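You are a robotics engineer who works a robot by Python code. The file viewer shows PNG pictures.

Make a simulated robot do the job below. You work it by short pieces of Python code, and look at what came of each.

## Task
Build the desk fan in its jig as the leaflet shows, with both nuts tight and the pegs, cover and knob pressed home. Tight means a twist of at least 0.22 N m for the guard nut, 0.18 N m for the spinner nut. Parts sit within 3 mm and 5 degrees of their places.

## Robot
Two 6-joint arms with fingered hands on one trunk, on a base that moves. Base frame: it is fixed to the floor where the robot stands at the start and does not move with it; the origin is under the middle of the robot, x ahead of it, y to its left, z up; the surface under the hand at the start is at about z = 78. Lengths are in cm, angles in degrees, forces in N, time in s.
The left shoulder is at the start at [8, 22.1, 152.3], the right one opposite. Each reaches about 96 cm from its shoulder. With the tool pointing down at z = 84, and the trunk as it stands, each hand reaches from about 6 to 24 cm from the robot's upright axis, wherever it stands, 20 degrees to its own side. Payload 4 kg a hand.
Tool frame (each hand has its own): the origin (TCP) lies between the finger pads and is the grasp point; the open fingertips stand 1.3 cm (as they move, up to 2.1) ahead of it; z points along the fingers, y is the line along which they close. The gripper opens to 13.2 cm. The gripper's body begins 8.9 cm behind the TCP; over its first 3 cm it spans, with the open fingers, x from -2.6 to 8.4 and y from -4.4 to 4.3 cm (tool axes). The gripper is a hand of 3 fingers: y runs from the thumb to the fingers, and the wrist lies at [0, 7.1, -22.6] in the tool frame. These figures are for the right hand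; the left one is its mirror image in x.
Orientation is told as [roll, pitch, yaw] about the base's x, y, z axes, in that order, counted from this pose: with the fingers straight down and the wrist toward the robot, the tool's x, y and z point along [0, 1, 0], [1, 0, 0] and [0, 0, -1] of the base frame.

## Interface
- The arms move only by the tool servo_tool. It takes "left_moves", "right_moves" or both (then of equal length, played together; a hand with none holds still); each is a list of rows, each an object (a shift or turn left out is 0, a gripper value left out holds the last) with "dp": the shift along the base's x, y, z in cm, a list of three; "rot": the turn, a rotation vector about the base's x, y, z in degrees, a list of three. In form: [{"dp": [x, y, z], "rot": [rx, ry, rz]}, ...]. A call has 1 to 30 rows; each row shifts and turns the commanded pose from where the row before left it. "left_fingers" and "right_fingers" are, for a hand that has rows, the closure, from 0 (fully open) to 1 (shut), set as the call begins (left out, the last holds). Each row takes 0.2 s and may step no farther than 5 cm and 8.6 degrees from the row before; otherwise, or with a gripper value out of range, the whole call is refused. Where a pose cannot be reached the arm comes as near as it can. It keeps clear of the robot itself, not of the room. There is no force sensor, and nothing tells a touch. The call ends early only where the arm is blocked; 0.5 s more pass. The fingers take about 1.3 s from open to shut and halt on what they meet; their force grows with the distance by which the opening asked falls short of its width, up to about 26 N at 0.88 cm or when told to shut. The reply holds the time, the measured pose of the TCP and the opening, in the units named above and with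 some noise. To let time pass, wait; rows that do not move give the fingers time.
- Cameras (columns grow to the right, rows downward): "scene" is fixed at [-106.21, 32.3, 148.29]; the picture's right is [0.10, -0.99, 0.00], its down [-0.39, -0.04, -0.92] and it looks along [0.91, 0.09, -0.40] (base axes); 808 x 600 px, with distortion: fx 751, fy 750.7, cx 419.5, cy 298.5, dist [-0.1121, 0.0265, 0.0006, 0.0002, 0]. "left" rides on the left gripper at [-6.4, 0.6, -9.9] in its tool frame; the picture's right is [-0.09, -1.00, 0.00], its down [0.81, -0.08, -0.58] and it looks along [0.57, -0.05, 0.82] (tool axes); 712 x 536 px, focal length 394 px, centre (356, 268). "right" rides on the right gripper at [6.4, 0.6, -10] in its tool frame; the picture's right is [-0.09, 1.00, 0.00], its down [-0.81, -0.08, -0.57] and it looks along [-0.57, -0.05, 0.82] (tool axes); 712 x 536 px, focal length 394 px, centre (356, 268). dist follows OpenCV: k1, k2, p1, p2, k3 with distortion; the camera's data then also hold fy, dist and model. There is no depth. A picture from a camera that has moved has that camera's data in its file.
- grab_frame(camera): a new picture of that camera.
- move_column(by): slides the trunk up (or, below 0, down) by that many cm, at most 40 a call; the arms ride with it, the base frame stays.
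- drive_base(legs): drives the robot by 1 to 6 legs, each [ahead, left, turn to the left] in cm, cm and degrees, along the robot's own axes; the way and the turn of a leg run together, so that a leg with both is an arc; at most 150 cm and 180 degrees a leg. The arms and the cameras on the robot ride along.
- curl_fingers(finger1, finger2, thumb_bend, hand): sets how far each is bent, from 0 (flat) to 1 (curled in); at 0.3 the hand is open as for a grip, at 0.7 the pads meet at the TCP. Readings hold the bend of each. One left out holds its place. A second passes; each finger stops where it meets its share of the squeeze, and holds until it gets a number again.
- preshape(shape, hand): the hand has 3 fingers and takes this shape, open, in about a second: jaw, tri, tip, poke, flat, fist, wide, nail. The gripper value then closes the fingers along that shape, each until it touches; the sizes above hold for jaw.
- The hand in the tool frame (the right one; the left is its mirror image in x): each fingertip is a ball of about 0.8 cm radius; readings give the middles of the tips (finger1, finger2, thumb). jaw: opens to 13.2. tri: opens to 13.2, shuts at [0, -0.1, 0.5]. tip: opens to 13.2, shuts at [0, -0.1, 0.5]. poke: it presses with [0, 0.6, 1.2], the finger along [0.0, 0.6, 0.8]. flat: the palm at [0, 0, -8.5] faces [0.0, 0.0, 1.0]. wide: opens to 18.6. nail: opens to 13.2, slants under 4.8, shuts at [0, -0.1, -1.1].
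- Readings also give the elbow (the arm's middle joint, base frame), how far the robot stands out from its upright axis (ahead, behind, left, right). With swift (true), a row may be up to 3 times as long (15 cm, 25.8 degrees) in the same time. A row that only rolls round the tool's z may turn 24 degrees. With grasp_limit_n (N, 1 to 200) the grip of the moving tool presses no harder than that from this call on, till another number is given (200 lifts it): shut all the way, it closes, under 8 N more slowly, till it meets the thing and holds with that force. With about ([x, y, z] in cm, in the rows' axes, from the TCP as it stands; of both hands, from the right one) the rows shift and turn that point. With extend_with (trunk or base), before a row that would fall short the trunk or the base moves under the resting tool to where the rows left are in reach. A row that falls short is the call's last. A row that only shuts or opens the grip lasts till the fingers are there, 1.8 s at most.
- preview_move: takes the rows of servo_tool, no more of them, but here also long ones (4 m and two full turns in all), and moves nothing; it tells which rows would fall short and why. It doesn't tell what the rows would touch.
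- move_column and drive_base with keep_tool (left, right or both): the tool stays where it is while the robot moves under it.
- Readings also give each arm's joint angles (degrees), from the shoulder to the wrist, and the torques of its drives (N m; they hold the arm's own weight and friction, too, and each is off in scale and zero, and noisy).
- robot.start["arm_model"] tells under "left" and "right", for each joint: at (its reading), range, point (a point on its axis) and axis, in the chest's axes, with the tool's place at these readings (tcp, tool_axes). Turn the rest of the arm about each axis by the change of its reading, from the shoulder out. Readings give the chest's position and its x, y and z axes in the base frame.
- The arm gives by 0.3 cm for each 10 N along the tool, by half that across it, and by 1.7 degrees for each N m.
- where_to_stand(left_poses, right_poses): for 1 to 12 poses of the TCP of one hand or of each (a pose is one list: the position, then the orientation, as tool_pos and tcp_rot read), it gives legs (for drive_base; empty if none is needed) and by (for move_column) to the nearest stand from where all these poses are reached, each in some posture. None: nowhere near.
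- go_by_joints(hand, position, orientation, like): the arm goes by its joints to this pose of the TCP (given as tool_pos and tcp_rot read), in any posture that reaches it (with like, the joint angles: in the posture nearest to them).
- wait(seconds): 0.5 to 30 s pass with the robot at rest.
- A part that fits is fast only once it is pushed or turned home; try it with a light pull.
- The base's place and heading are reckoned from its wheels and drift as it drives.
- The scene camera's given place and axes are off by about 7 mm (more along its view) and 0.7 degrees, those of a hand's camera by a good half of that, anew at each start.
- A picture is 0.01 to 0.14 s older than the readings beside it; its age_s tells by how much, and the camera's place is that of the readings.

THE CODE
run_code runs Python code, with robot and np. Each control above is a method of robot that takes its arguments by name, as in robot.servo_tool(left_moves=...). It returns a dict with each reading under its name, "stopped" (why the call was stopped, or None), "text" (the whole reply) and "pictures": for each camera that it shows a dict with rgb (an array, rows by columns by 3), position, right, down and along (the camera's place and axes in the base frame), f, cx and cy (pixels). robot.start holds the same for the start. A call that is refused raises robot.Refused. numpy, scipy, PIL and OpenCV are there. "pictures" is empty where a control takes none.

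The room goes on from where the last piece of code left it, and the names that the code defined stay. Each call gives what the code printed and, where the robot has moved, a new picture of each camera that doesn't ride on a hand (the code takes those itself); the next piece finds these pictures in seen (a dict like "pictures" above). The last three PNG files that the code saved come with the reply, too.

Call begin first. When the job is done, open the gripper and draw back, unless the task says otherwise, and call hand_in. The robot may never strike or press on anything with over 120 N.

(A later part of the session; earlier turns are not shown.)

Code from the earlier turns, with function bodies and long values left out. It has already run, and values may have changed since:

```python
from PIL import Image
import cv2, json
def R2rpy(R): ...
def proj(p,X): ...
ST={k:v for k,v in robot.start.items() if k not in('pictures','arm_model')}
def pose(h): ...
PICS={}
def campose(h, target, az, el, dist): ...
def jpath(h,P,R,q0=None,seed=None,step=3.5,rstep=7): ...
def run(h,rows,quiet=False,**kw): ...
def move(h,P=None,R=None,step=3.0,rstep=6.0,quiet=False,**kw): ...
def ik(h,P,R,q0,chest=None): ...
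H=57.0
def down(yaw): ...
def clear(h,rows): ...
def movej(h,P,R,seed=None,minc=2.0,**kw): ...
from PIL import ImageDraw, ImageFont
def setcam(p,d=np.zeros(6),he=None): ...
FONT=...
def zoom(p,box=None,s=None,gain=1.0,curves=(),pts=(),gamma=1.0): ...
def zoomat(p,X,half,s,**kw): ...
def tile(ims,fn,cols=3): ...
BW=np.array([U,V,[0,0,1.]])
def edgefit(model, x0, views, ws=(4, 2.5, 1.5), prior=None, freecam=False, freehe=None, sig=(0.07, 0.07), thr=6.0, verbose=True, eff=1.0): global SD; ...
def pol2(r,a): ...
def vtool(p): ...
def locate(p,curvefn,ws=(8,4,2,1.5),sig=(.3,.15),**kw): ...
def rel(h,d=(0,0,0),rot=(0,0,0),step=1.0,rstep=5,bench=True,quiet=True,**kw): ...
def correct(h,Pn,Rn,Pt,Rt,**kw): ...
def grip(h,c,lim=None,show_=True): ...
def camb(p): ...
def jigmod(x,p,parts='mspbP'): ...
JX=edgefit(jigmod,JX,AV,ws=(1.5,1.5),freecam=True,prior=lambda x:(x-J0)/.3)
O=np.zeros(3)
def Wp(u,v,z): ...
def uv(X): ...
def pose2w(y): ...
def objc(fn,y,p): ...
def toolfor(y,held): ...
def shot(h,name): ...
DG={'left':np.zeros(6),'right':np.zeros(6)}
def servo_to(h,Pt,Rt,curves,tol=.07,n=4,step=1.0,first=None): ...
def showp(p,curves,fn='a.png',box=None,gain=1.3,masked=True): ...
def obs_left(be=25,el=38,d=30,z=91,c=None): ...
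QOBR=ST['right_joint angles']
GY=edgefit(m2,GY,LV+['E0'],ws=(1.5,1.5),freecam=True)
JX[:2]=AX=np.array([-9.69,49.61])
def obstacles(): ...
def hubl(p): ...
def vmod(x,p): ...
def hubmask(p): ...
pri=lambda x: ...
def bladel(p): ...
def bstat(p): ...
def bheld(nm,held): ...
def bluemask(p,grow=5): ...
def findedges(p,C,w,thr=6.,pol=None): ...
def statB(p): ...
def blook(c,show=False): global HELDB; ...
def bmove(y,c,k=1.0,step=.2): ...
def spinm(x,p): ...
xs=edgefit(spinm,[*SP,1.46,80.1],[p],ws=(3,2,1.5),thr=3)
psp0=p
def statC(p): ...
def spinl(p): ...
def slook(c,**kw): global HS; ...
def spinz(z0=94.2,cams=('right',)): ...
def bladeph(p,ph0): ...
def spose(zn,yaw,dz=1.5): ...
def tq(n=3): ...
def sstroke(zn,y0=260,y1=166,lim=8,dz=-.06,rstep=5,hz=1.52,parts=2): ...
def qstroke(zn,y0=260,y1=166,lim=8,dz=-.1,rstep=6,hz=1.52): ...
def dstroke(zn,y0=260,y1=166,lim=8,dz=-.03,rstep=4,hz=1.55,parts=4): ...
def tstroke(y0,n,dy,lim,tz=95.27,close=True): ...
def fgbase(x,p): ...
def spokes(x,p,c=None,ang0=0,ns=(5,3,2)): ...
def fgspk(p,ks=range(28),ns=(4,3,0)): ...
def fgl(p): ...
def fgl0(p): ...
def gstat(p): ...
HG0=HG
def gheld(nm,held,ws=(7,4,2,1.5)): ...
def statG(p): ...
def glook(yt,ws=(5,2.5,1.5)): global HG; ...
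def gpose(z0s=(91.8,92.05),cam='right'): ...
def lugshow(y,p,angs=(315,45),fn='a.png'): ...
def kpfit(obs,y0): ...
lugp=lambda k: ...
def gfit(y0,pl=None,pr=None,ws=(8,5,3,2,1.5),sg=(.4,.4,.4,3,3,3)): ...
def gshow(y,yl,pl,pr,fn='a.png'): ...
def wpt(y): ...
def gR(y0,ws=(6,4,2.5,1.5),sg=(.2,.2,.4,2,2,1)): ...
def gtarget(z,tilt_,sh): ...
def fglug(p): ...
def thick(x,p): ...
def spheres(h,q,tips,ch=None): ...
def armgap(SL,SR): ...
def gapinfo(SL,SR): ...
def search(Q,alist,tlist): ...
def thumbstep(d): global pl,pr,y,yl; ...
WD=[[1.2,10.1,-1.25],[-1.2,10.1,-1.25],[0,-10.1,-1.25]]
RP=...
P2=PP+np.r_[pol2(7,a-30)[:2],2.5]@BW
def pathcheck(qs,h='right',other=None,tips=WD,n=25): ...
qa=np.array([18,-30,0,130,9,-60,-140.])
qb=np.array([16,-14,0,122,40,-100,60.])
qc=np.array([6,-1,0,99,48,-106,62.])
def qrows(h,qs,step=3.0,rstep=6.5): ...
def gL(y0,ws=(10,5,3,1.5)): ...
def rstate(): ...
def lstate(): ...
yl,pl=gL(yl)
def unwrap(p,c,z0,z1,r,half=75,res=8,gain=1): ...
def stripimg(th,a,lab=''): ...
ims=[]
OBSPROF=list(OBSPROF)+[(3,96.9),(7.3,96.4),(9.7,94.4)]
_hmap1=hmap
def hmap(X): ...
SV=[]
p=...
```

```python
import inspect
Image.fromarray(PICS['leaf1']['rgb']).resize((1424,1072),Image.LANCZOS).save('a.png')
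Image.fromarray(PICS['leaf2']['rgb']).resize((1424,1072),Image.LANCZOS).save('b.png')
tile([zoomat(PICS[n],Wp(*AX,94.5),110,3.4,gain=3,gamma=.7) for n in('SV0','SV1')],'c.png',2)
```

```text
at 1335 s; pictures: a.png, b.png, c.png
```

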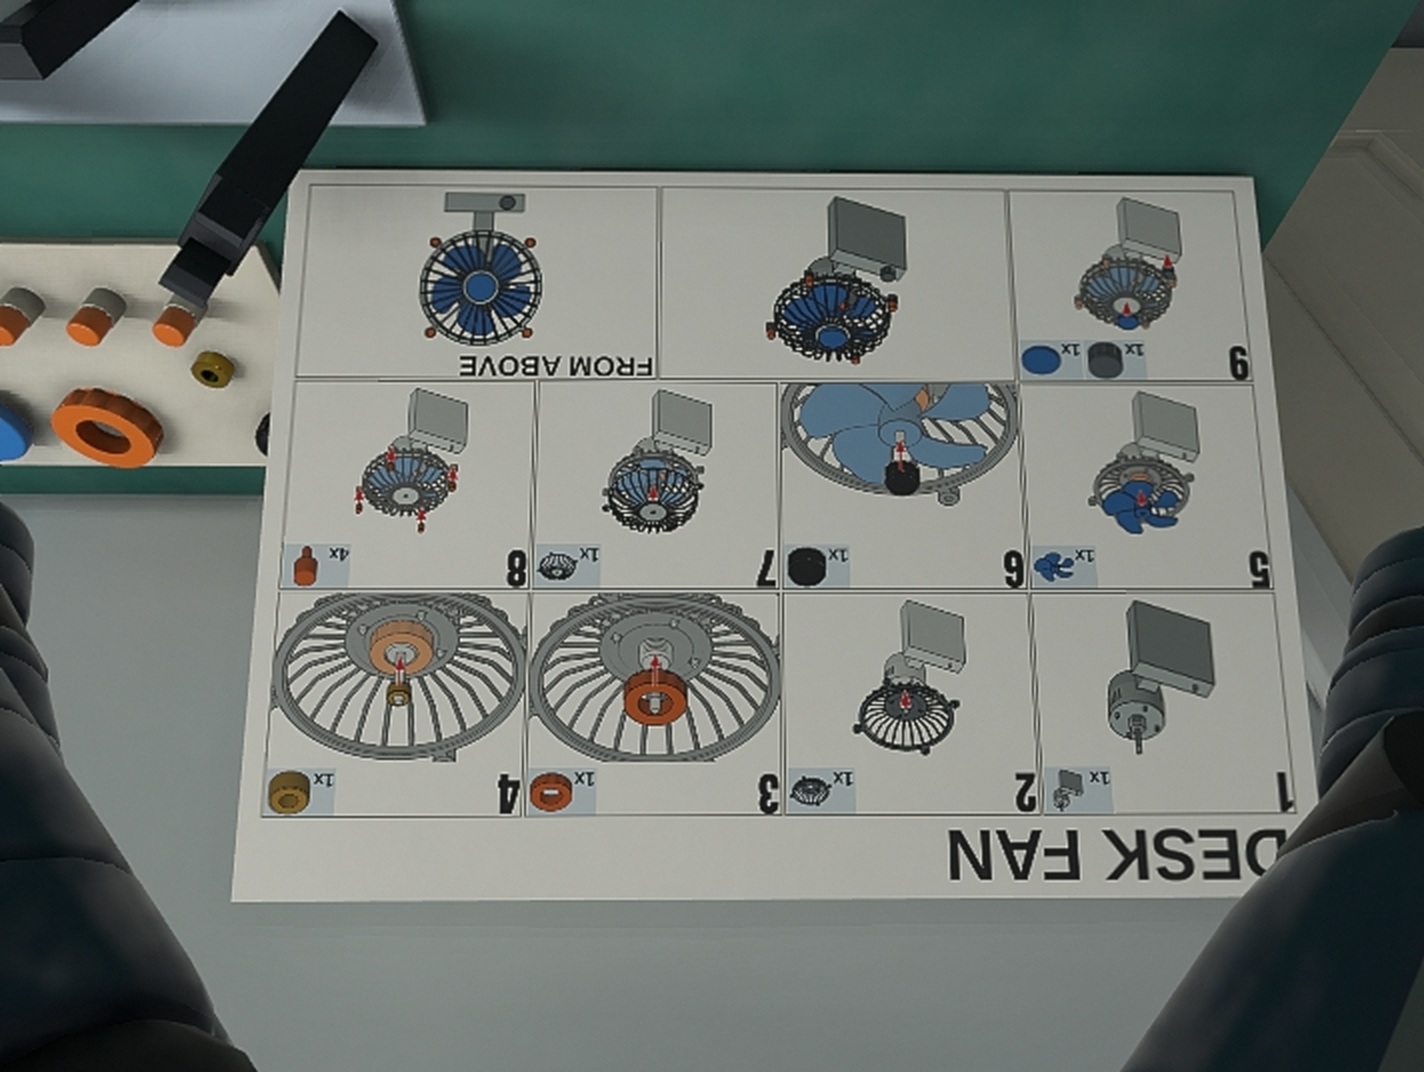

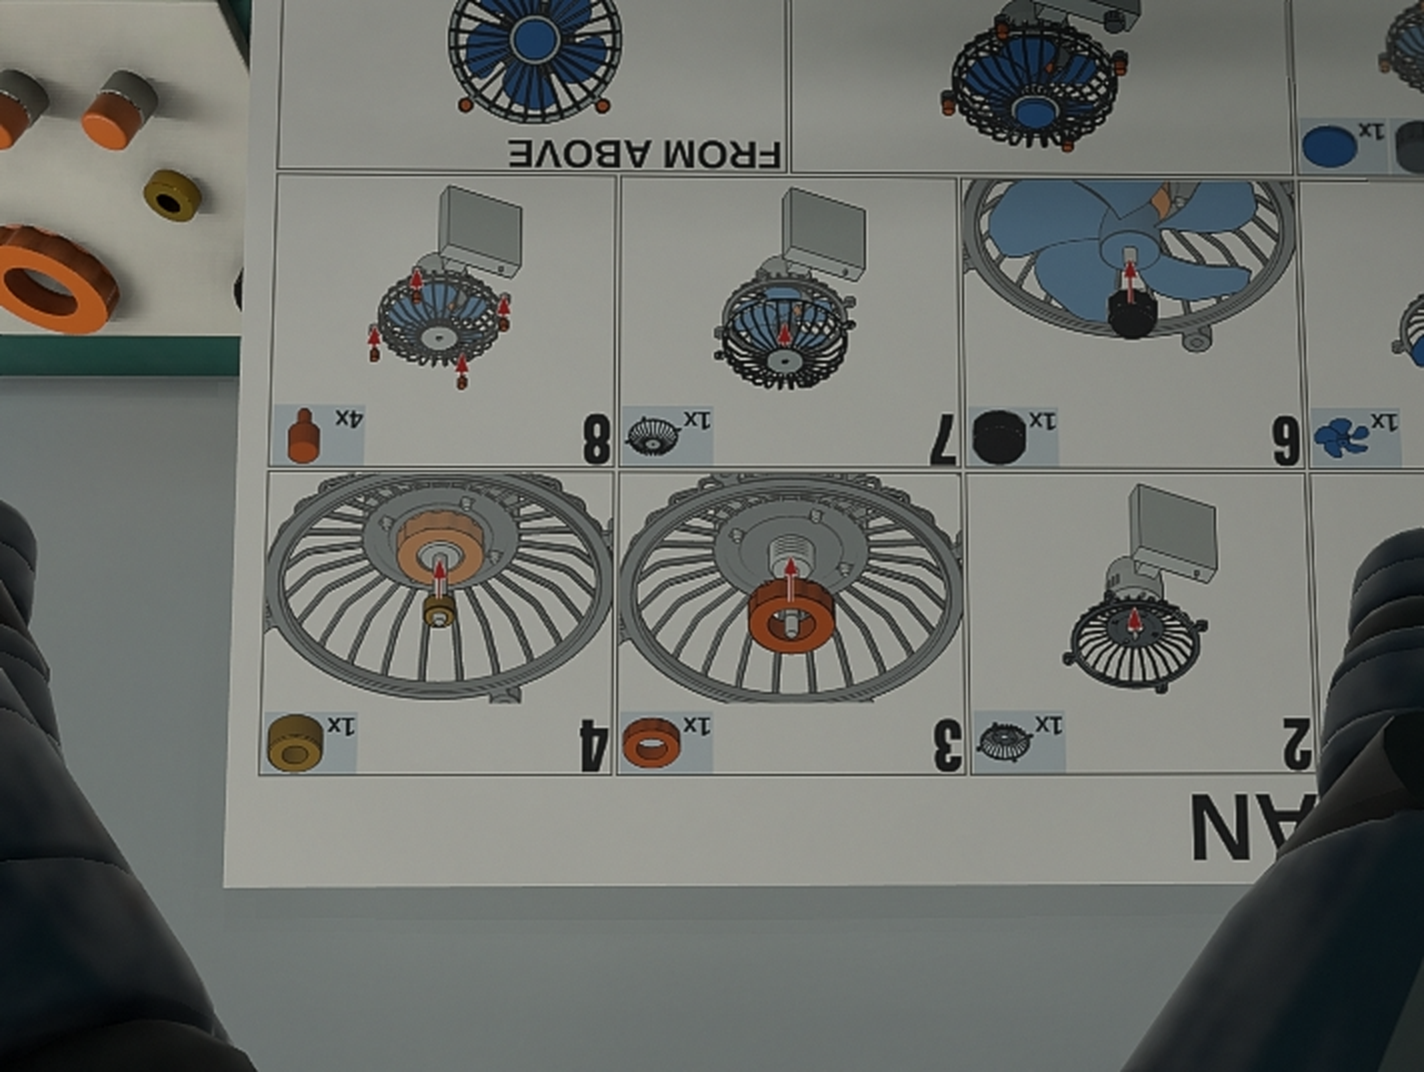

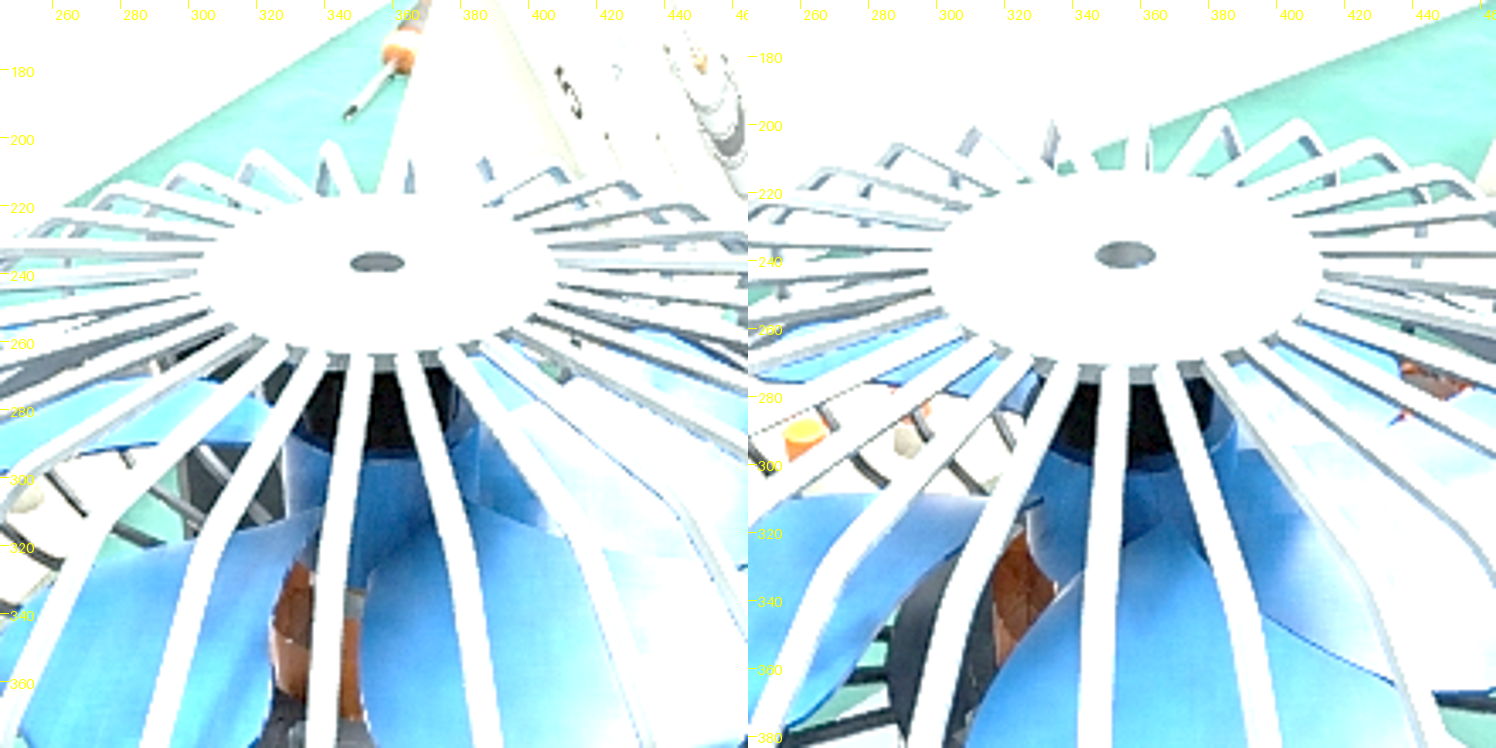

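```python
fr=[]
for i in range(24):
    fr.append(robot.grab_frame(camera='left')['pictures']['left']['rgb'].astype(float))
av=np.mean(fr,0)
c=av[255:310,318:395]
print(c[20:35,30:50].mean(),np.std(np.array(fr)[:,275:290,348:368],axis=0).mean())
Image.fromarray(np.clip(c*12,0,255).astype(np.uint8)).resize((77*16,55*16),Image.BICUBIC).save('a.png')
```

```text
182.44851851851854 8.877527714696551
at 1335 s; pictures: a.png
```

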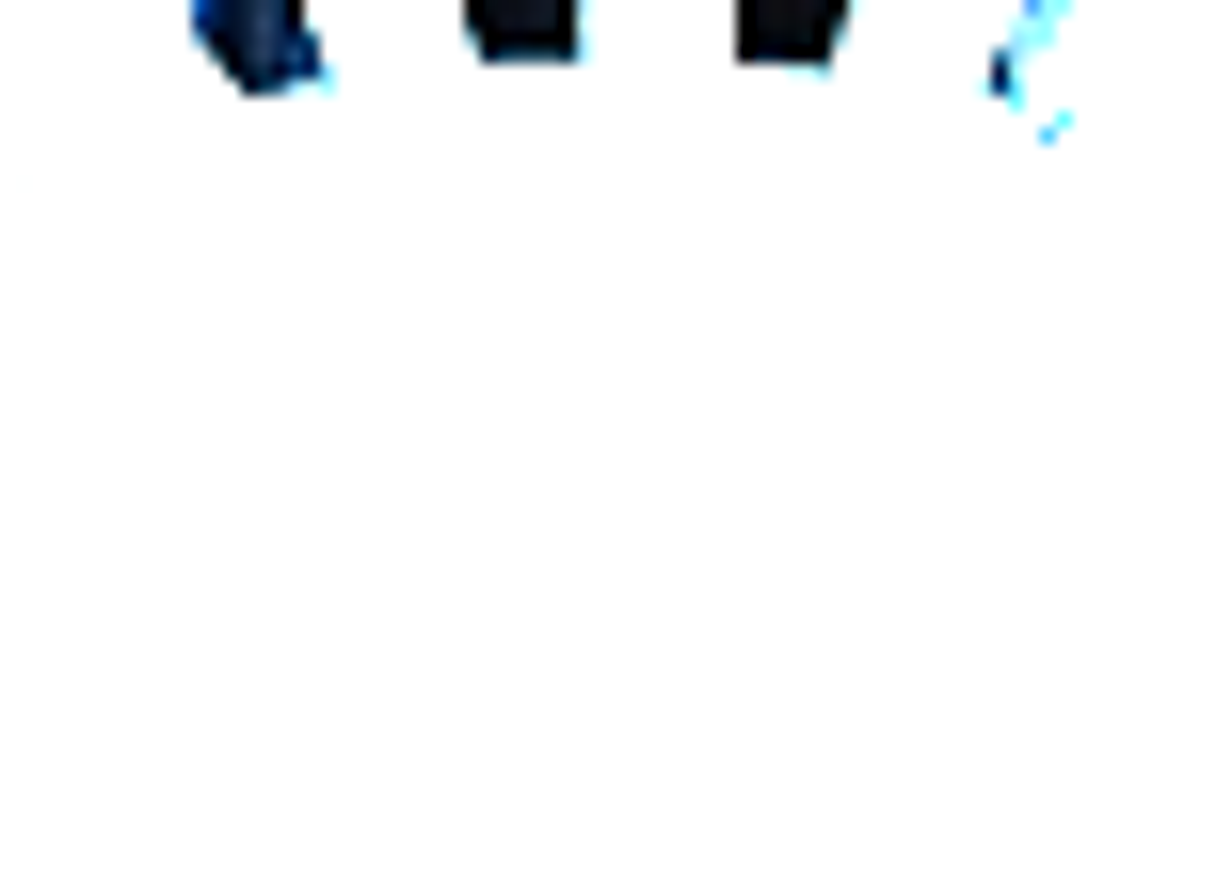

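```python
p=shot('left','SV2');print(proj(p,Wp(*AX,94.3)), p['rgb'].shape)
a=av[::-1,::-1]
print(np.abs(p['rgb']-av).mean(),np.abs(p['rgb']-a).mean())
c=a[262:312,318:395]
tile([Image.fromarray(np.clip(c*g,0,255).astype(np.uint8)).resize((77*10,50*10),Image.BICUBIC) for g in(4,25)],'a.png',2)
```

```text
[[356.59 275.05]] (536, 712, 3)
71.46362176855656 6.478964428501221
at 1335 s; pictures: scene, a.png
```

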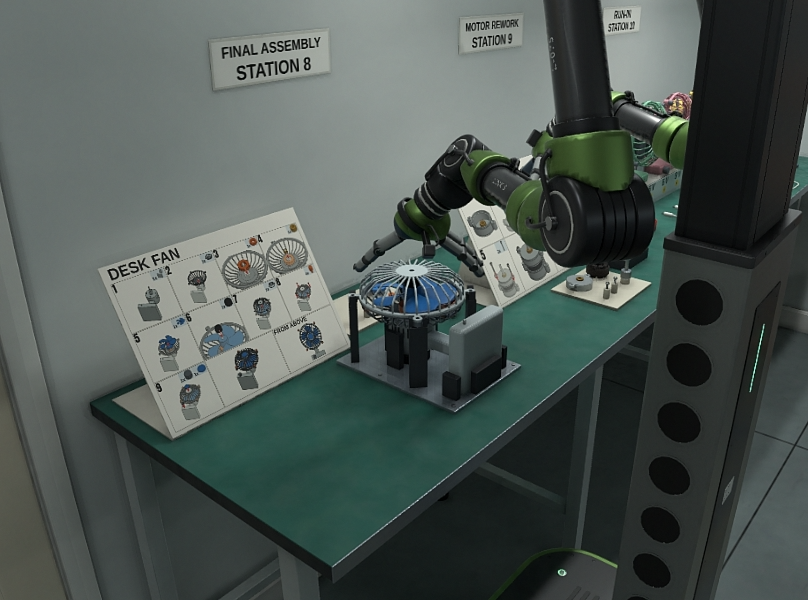

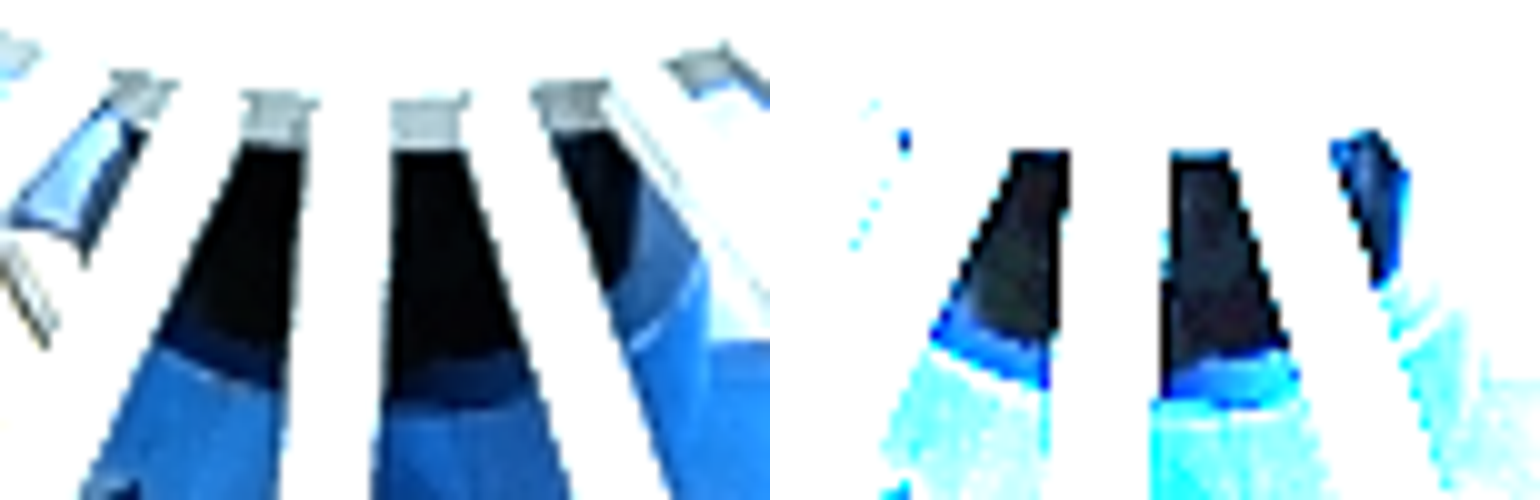

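```python
for k,v in list(globals().items()):
    if isinstance(v,tuple) and len(v)==2 and isinstance(v[0],np.ndarray) and v[0].shape==(3,) and isinstance(v[1],np.ndarray) and v[1].shape==(3,3):
        print(k,v[0],'yaw',np.degrees(np.arctan2(v[1][1,0],v[1][0,0])).round(1),v[1][:,2])
for n in ['F0','F1','F2','F3','g0','g1','g2','g3','g4','Gleft','Gl2','Gl3']:
    p=PICS[n];P,R=vtool(p);print(n,p['h'],uv(P),R2rpy(R)-[0,0,H],p['tips'].ravel())
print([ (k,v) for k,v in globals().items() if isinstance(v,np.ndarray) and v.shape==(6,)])
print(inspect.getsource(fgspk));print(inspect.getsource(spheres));print(WD)
tile([Image.fromarray(PICS[n]['rgb']) for n in('g0','g1','g2','g3')],'a.png',2)
```

```text
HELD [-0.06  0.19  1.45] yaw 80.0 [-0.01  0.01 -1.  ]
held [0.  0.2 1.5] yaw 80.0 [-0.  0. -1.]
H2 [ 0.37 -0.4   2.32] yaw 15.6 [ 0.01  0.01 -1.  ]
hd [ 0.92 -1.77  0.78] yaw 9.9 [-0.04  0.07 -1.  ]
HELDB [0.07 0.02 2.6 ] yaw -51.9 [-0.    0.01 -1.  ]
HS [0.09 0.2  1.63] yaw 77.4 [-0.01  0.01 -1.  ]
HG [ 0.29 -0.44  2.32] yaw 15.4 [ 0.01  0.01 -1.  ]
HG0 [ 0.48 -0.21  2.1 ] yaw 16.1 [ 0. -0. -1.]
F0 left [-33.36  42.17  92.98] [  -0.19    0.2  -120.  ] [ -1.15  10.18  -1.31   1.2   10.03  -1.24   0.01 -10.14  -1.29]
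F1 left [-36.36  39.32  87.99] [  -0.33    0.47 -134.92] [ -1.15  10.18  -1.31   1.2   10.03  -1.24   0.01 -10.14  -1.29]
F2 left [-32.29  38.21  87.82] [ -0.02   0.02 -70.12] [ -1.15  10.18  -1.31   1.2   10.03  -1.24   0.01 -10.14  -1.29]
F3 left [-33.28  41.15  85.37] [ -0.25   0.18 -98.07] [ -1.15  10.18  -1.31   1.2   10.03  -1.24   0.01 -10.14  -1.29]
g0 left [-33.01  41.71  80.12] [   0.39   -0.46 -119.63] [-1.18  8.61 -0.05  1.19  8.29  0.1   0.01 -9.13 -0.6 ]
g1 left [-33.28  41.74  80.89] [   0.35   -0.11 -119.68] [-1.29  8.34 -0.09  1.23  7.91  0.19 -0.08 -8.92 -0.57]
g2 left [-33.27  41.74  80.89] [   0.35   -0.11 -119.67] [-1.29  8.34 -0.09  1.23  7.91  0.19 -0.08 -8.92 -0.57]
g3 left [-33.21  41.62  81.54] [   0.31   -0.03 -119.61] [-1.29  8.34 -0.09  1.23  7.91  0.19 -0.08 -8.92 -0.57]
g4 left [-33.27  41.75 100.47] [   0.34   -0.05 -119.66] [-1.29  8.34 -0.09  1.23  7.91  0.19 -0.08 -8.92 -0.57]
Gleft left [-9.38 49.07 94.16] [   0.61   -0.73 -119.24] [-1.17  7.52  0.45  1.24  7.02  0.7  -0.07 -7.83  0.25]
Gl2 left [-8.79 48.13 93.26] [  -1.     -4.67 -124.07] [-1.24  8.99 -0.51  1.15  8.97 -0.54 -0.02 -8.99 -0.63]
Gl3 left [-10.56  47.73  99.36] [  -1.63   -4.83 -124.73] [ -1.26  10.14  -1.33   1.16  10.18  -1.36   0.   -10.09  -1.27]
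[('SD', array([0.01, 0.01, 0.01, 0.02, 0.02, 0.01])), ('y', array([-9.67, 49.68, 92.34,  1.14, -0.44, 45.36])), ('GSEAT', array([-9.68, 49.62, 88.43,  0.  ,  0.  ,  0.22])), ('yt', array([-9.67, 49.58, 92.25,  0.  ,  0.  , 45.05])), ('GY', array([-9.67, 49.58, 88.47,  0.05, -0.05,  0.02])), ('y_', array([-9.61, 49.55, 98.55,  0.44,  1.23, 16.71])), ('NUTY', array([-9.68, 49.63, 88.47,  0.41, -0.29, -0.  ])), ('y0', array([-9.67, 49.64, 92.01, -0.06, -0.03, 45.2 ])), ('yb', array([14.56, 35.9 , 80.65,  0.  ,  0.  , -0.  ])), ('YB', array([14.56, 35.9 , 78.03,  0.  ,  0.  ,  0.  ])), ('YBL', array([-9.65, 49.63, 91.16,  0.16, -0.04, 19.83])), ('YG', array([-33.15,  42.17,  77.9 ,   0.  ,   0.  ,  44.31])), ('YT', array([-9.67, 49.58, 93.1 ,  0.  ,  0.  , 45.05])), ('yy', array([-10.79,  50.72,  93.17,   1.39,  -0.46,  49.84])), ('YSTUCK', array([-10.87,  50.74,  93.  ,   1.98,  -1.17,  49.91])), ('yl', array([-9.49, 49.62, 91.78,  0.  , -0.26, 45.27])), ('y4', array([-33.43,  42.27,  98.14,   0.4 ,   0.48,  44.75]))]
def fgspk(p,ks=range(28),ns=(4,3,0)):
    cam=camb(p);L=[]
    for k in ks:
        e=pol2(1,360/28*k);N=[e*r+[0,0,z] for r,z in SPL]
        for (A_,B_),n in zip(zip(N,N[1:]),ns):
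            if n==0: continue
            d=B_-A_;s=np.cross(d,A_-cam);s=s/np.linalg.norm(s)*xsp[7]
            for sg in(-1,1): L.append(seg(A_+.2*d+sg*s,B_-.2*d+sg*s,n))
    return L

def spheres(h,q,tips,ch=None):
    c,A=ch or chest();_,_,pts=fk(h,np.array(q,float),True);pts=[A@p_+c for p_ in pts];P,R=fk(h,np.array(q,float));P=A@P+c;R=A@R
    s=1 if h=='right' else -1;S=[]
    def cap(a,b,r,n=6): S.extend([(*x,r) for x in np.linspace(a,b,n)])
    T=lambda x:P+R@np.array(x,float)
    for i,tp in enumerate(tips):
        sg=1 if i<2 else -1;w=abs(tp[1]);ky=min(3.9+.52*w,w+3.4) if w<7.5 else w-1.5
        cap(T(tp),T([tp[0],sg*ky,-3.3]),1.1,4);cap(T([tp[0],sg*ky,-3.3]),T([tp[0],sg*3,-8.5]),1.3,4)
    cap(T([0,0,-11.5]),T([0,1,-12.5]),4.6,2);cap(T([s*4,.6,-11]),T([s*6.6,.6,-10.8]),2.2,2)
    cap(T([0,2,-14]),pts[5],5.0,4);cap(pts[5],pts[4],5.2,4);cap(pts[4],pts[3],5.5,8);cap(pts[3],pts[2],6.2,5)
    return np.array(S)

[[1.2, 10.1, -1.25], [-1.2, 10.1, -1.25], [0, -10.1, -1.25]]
at 1335 s; pictures: a.png
```

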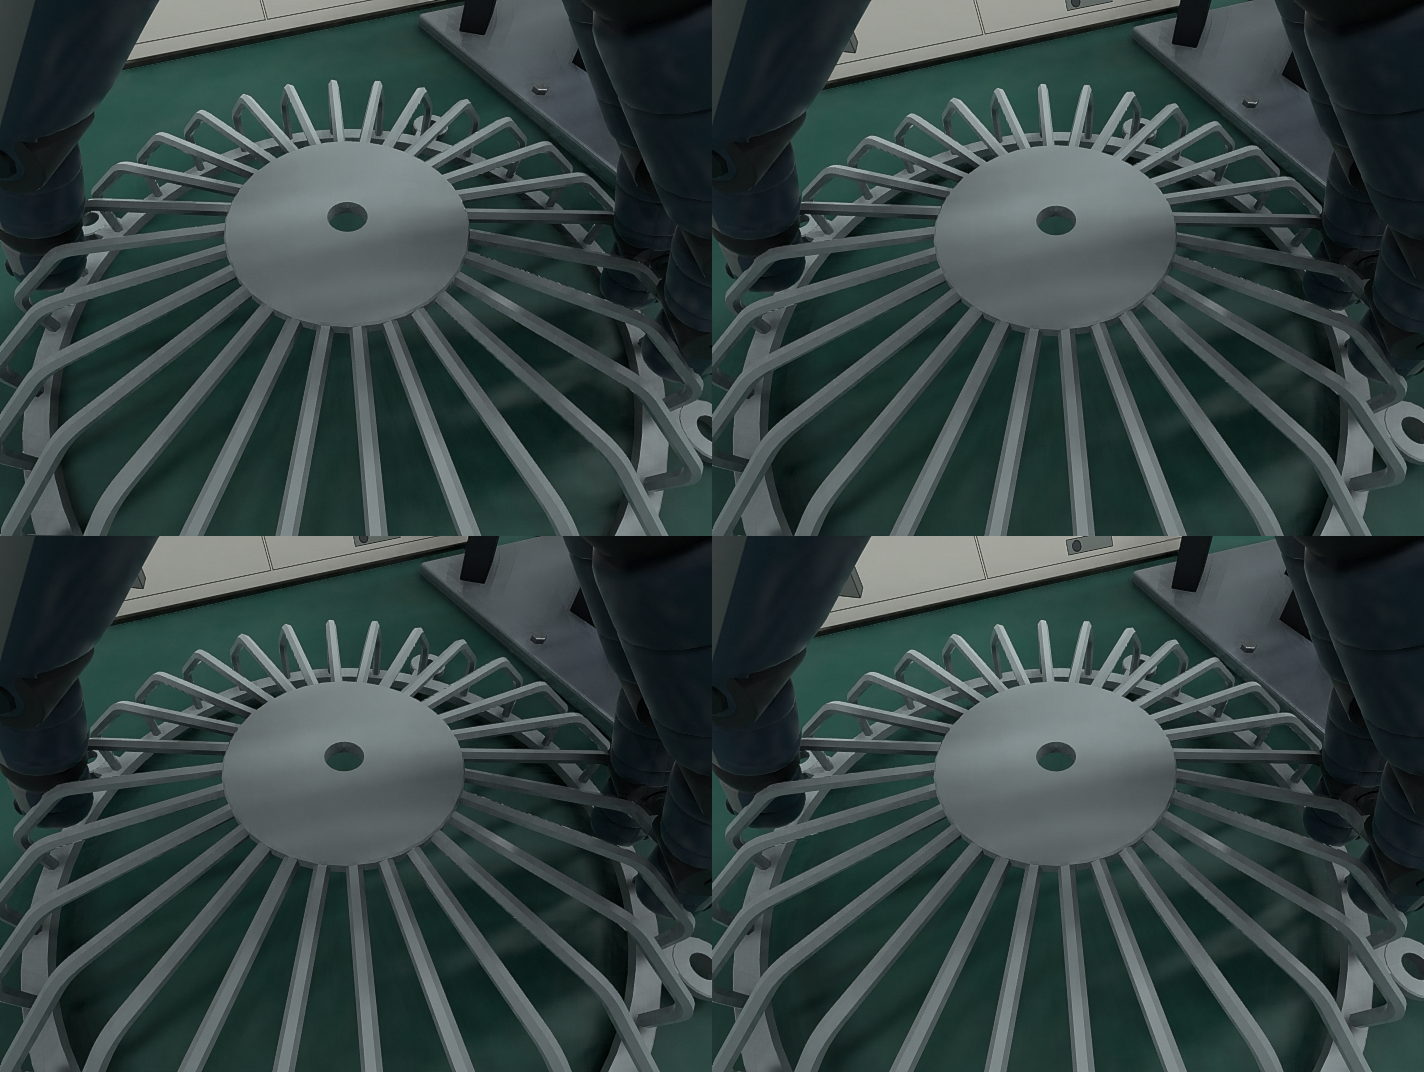

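```python
print(R2rpy(pose('left')[1])-[0,0,H],uv(pose('left')[0]))
YF=np.r_[GY[:2],91.95,0,0,45.2]
Pg,Rg=toolfor(YF,HG0);print(uv(Pg),R2rpy(Rg)-[0,0,H])
Rg=down(241.2);Pg=Wp(*(np.r_[GY[:2],91.95+2.05]+pol2(.48,241.2)+pol2(.2,331.2)));print(uv(Pg))
Pup=Pg+[0,0,11]
rowsL,L,qL=jpath('left',Pup,Rg);print(qL,clear('left',rowsL))
PR_,RR_=campose('right',Wp(*AX,91),156+H-90,36,34);qR,e=ik('right',PR_,RR_,np.array(QOBR));print(qR,e,uv(PR_))
OB=obstacles()
pathcheck([ST['left_joint angles'],qL],'left',spheres('right',ST['right_joint angles'],WD))
pathcheck([ST['right_joint angles'],qR],'right',spheres('left',qL,WD))
```

```text
[  21.9     2.   -137.05] [-15.6   43.04  99.68]
[-9.71 49.05 94.05] [   0.13    0.03 -118.72]
[-9.73 49.06 94.  ]
[ -36.99    2.21    0.    106.26  -42.19 -108.88  -96.54] (np.float64(6.9), array([ -4.2 ,  42.33, 102.6 ]))
[ -18.89  -30.26    0.    128.96  -15.48  -55.94 -131.11] 7.69675400899262e-13 [  6.92  42.25 103.63]
gap 10.9 floor 6.0 obst 4.7
gap 7.9 floor 17.3 obst 8.8
at 1335 s; pictures: none, as the robot has not moved
```

```python
rel('left',(0,0,3))
movej('left',Pup,Rg)
movej('right',PR_,RR_,seed=QOBR)
for c in(.19,0):
    grip('left',c,6)
pl=shot('left','H0');pr=shot('right','H1')
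tile([Image.fromarray(pl['rgb']),Image.fromarray(pr['rgb'])],'a.png',2)
```

```text
left [19.64, 45.93, 104.95] [0.0, 0.0, -62.8] open 18.39 q [-37.6, 1.8, 0.0, 106.7, -42.4, -109.2, -96.2] t 1338.2
right [29.46, 31.1, 103.78] [-19.0, 2.3, -142.8] open 18.39 q [-19.7, -31.2, 0.0, 129.6, -16.4, -55.5, -130.1] t 1339.9
grip 0.19 open 14.68 [0.22, 0.21, 0.29] [[-1.23, 8.25, 0.03], [1.19, 8.45, 0.01], [-0.03, -8.61, -0.01]]
grip 0 open 18.33 [0.02, 0.02, 0.26] [[-1.22, 10.14, -1.22], [1.25, 10.21, -1.29], [0.04, -10.01, -1.29]]
at 1343 s; pictures: scene, a.png
```

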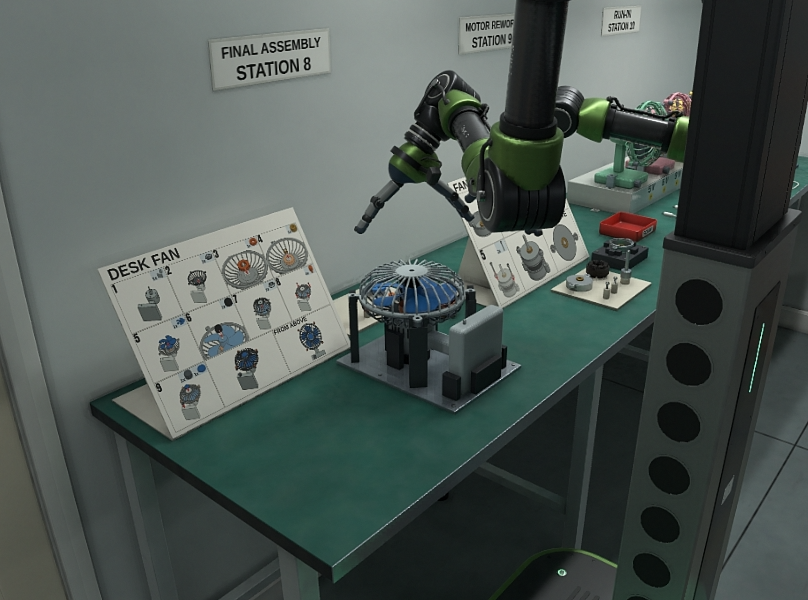

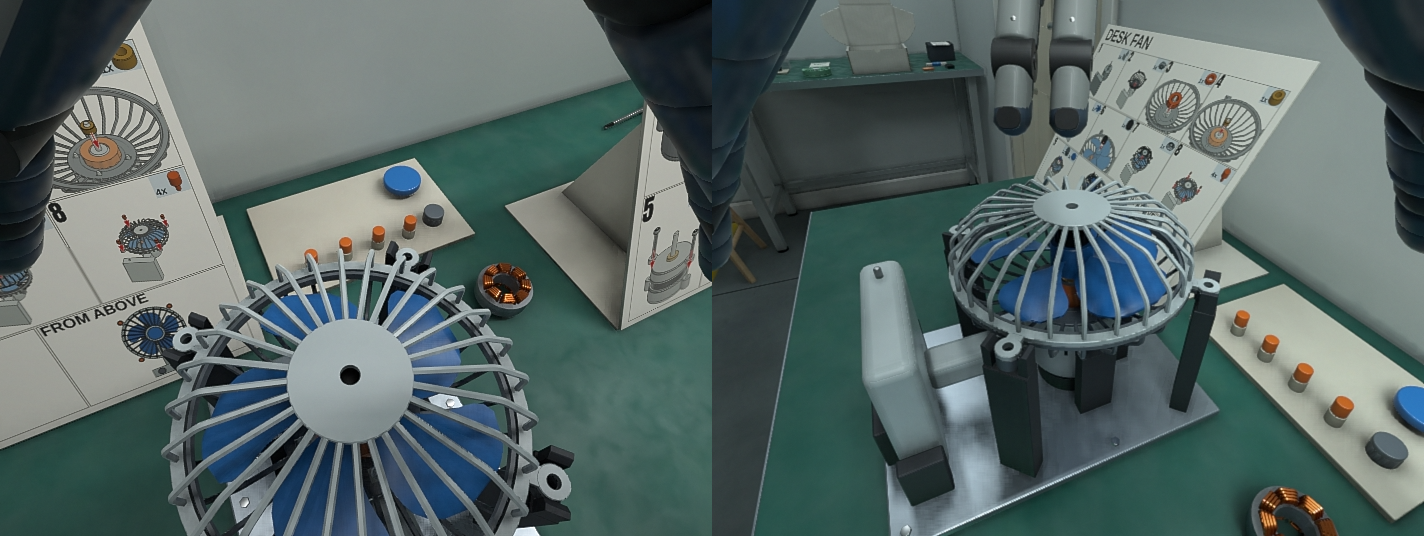

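```python
def statF(p): return jigmod(JX,p,'bP')+objc(fgl,YF,p)
for p in(pl,pr): p['d']=DG[p['h']].copy();setcam(p,p['d'])
y0=YF.copy()
for p in(pl,pr): locate(p,statF,ws=(6,3,1.5))
y=edgefit(lambda y,p:objc(fgl,y,p)+jigmod(JX,p,'bP'),y0,[pl,pr],ws=(3,2,1.5),freecam=True,sig=(.3,.15),prior=lambda y:(y-y0)/(.2,.2,.3,1,1,1))
print(y,pl['d'],pr['d'],SD[:6])
tile([showp(p,objc(fgl,y,p)+jigmod(JX,p,'bP'),None,box=b) for p,b in((pl,(130,200,600,536)),(pr,(130,150,600,490)))],'a.png',2)
```

```text
n [728] med [0.22]
n [855] med [0.31]
n [728, 853] med [0.21 0.28]
[-9.77 49.6  91.95 -0.03  0.06 45.21] [ 0.09  0.08  0.29 -0.11  0.25 -0.12] [ 0.02 -0.02  0.07  0.03  0.04  0.09] [0.01 0.01 0.03 0.06 0.06 0.03]
at 1343 s; pictures: none, as the robot has not moved
```

```python
YF=y.copy();YF[3:5]=0
Pg=Wp(*(YF[:3]+[0,0,2.05]+pol2(.48,241.2)+pol2(.2,331.2)))
P,R=vtool(pl);print(uv(P),uv(pose('left')[0]))
correct('left',P,R,Pg+[0,0,3.5],Rg,step=1.5)
P,R,p=servo_to('left',Pg+[0,0,3.5],Rg,statF,tol=.08,n=3,step=.5)
def tipinfo(P,R,y=None):
    y=YF if y is None else y
    c,Rw=pose2w(y);T=[Rw.T@(P+R@np.array(t)-c) for t in ST['left_fingertips']]
    print('   tips r,z,gap',[(round(float(np.hypot(*t[:2])),2),round(t[2],2),round(float(np.degrees(np.arctan2(t[1],t[0]))%360/(360/28)),2)) for t in np.array(T).tolist()])
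tipinfo(P,R)
pr=shot('right','H1')
tile([showp(p,statF(p),None,box=(0,0,712,536)),Image.fromarray(pr['rgb'])],'a.png',2)
```

```text
[ -9.65  49.15 105.08] [ -9.71  49.07 104.94]
 err [-0.17 -0.01  0.  ] [-0.12  0.12 -0.2 ]
 err [ 0.03 -0.06  0.07] [ 0.16 -0.25  0.3 ]
 err [0.02 0.03 0.08] [ 0.09 -0.22 -0.19]
   tips r,z,gap [(10.53, 6.97, 21.51), (10.44, 6.95, 22.57), (9.82, 6.89, 8.41)]
at 1348 s; pictures: scene
```

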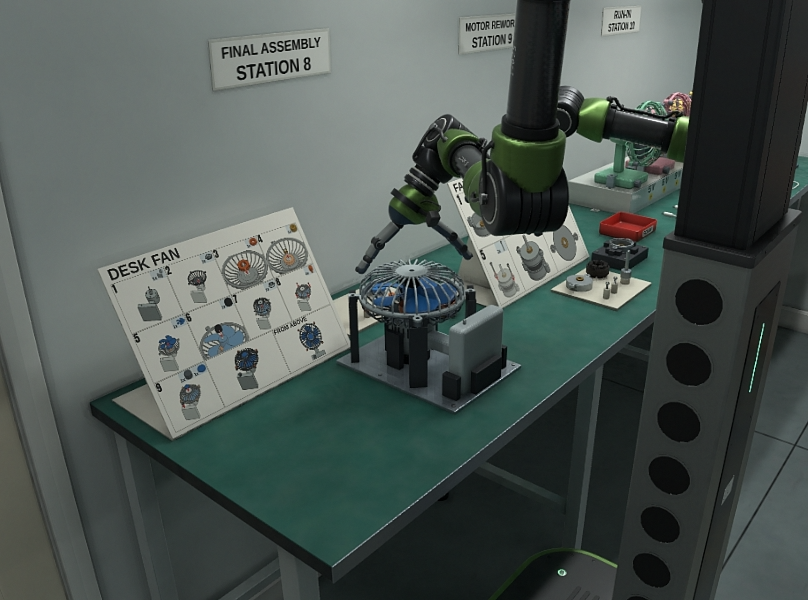

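```python
rel('left',(0,0,-3.55),step=.8)
P,R,p=servo_to('left',Pg,Rg,statF,tol=.09,n=2,step=.4);tipinfo(P,R)
grip('left',.20,6)
yl,pl=gL(YF)
y,pr=gR(YF)
tile([Image.fromarray(pl['rgb']),Image.fromarray(pr['rgb'])],'a.png',2)
```

```text
err [-0.05  0.04  0.  ] [ 0.1  -0.24 -0.17]
   tips r,z,gap [(10.47, 3.4, 21.5), (10.37, 3.38, 22.56), (9.89, 3.32, 8.43)]
grip 0.2 open 15.34 [0.2, 0.21, 0.31] [[-1.23, 8.41, -0.23], [1.13, 8.43, -0.11], [-0.05, -8.11, -0.04]]
left sees [-9.59 49.42 91.82  0.08 -0.25 45.29] lugz [91.87 91.81 91.77 91.82] 
   tips r,z,gap [(8.25, 2.09, 21.36), (8.16, 2.08, 22.68), (7.78, 1.77, 8.42)]
guard [-9.63 49.49 92.33 -0.02 -0.05 45.13] off [ 0.04 -0.09] lugz [92.34 92.32 92.32 92.34] [151, 252, 131, 163, 253, 251, 122, 252]
at 1353 s; pictures: scene, a.png
```

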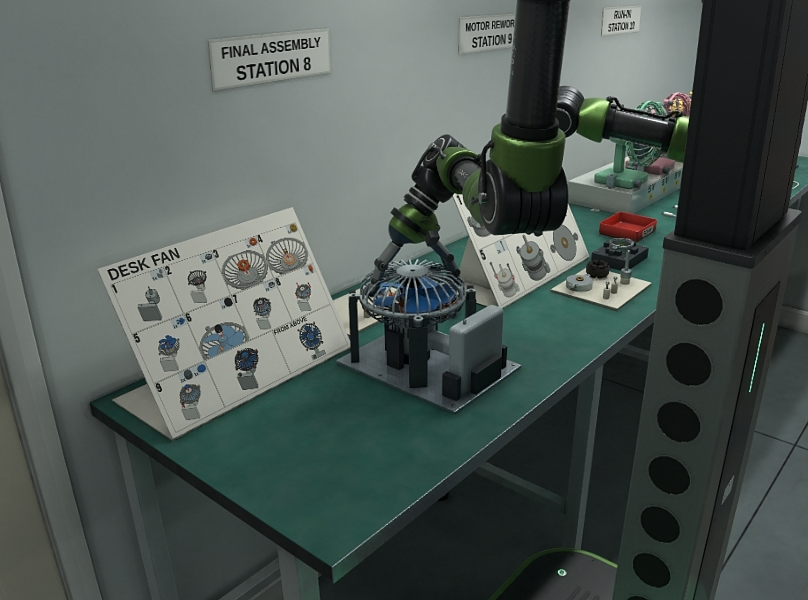

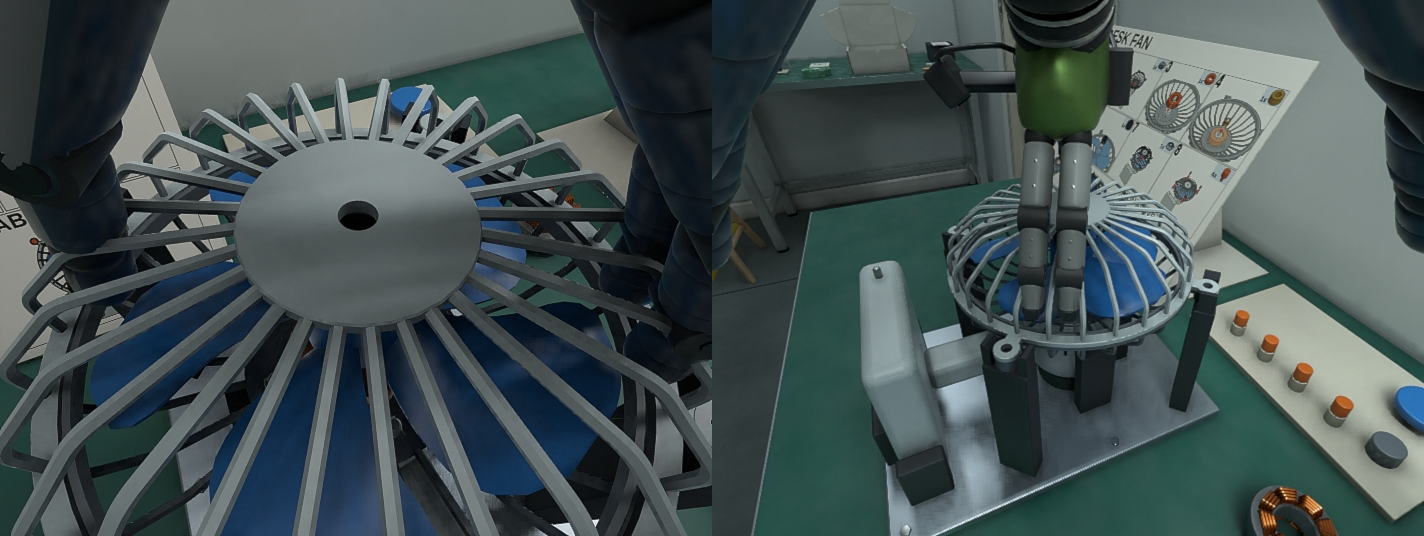

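```python
print(ST['left_fingertips'],ST['left_bend'],ST['left_opening'])
rel('left',(0,0,1.5),step=.4)
yl,pl=gL(YF+[0,0,1.4,0,0,0]);print(ST['left_fingertips'],ST['left_bend'],ST['left_opening'])
y,pr=gR(YF+[0,0,1.5,0,0,0])
tile([Image.fromarray(pl['rgb']),zoom(pr,(200,150,556,418),2)],'a.png',2)
```

```text
[[-1.22, 8.23, 0.14], [1.21, 8.1, 0.07], [-0.02, -8.08, 0.03]] [0.23, 0.24, 0.31] 14.78
left sees [-10.06  49.55  93.06   2.16   1.12  45.61] lugz [93.03 93.52 93.1  92.61] 
   tips r,z,gap [(8.54, 2.66, 21.39), (8.49, 2.55, 22.67), (7.91, 1.92, 8.37)]
[[-1.22, 8.06, -0.04], [1.21, 8.1, 0.07], [0.02, -8.26, -0.02]] [0.23, 0.24, 0.31] 14.9
guard [-10.03  49.67  93.29   2.37   1.74  45.45] off [-0.36  0.09] lugz [93.16 93.82 93.42 92.75] [145, 119, 249, 248, 128, 121, 247, 119]
at 1355 s; pictures: scene, a.png
```

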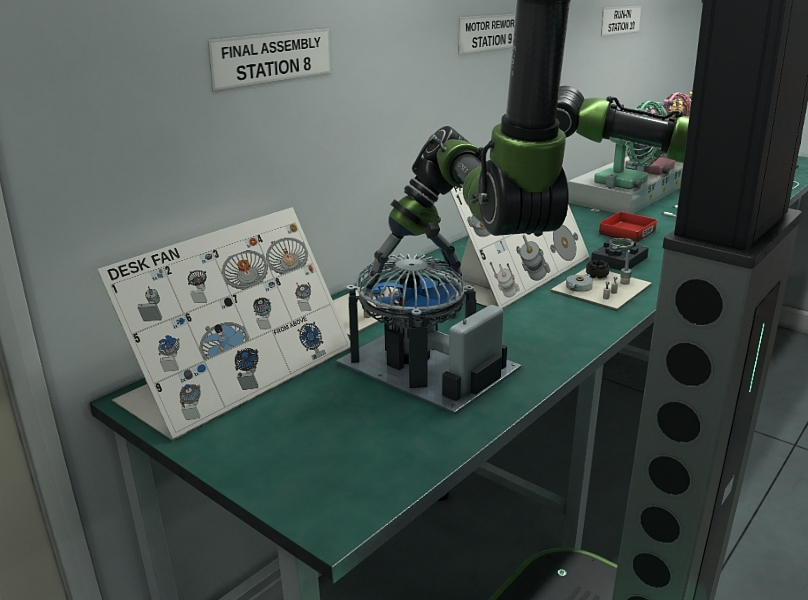

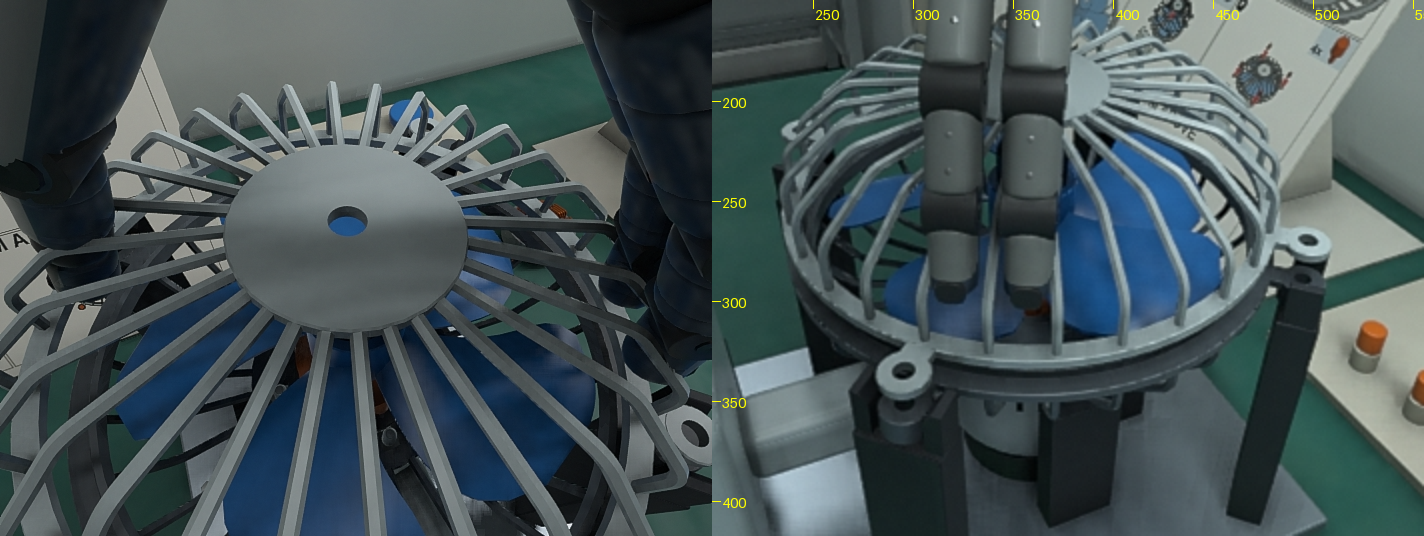

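```python
grip('left',.222,6)
yl,pl=gL(yl);print(ST['left_fingertips'],ST['left_bend'],ST['left_opening'])
rel('left',(0,0,1.5),step=.4)
yl,pl=gL(yl+[0,0,1.5,0,0,0]);print(ST['left_fingertips'],ST['left_bend'],ST['left_opening'])
y,pr=gR(yl+[0,0,.2,0,0,0])
tile([Image.fromarray(pl['rgb']),zoom(pr,(200,150,556,418),2)],'a.png',2)
```

```text
grip 0.222 open 14.79 [0.25, 0.27, 0.31] [[-1.16, 7.89, 0.25], [1.25, 7.78, 0.25], [0.01, -7.98, 0.12]]
left sees [-10.15  49.55  92.82   2.43   2.7   45.85] lugz [92.53 93.44 93.11 92.2 ] 
   tips r,z,gap [(8.36, 2.79, 21.41), (8.24, 2.86, 22.67), (7.51, 1.85, 8.37)]
[[-1.16, 7.89, 0.25], [1.19, 7.85, 0.22], [-0.02, -7.87, 0.19]] [0.26, 0.27, 0.31] 13.62
left sees [-10.18  49.59  94.6    2.71   2.84  45.83] lugz [94.3  95.27 94.89 93.92] 
   tips r,z,gap [(8.43, 2.79, 21.41), (8.41, 2.67, 22.65), (7.66, 1.89, 8.36)]
[[-1.16, 7.89, 0.25], [1.17, 7.95, 0.41], [0.0, -8.09, 0.08]] [0.25, 0.26, 0.31] 14.53
guard [-10.09  49.66  94.63   2.62   3.13  45.62] off [-0.42  0.08] lugz [94.28 95.32 94.98 93.95] [246, 105, 247, 247, 123, 140, 247, 106]
at 1359 s; pictures: scene, a.png
```

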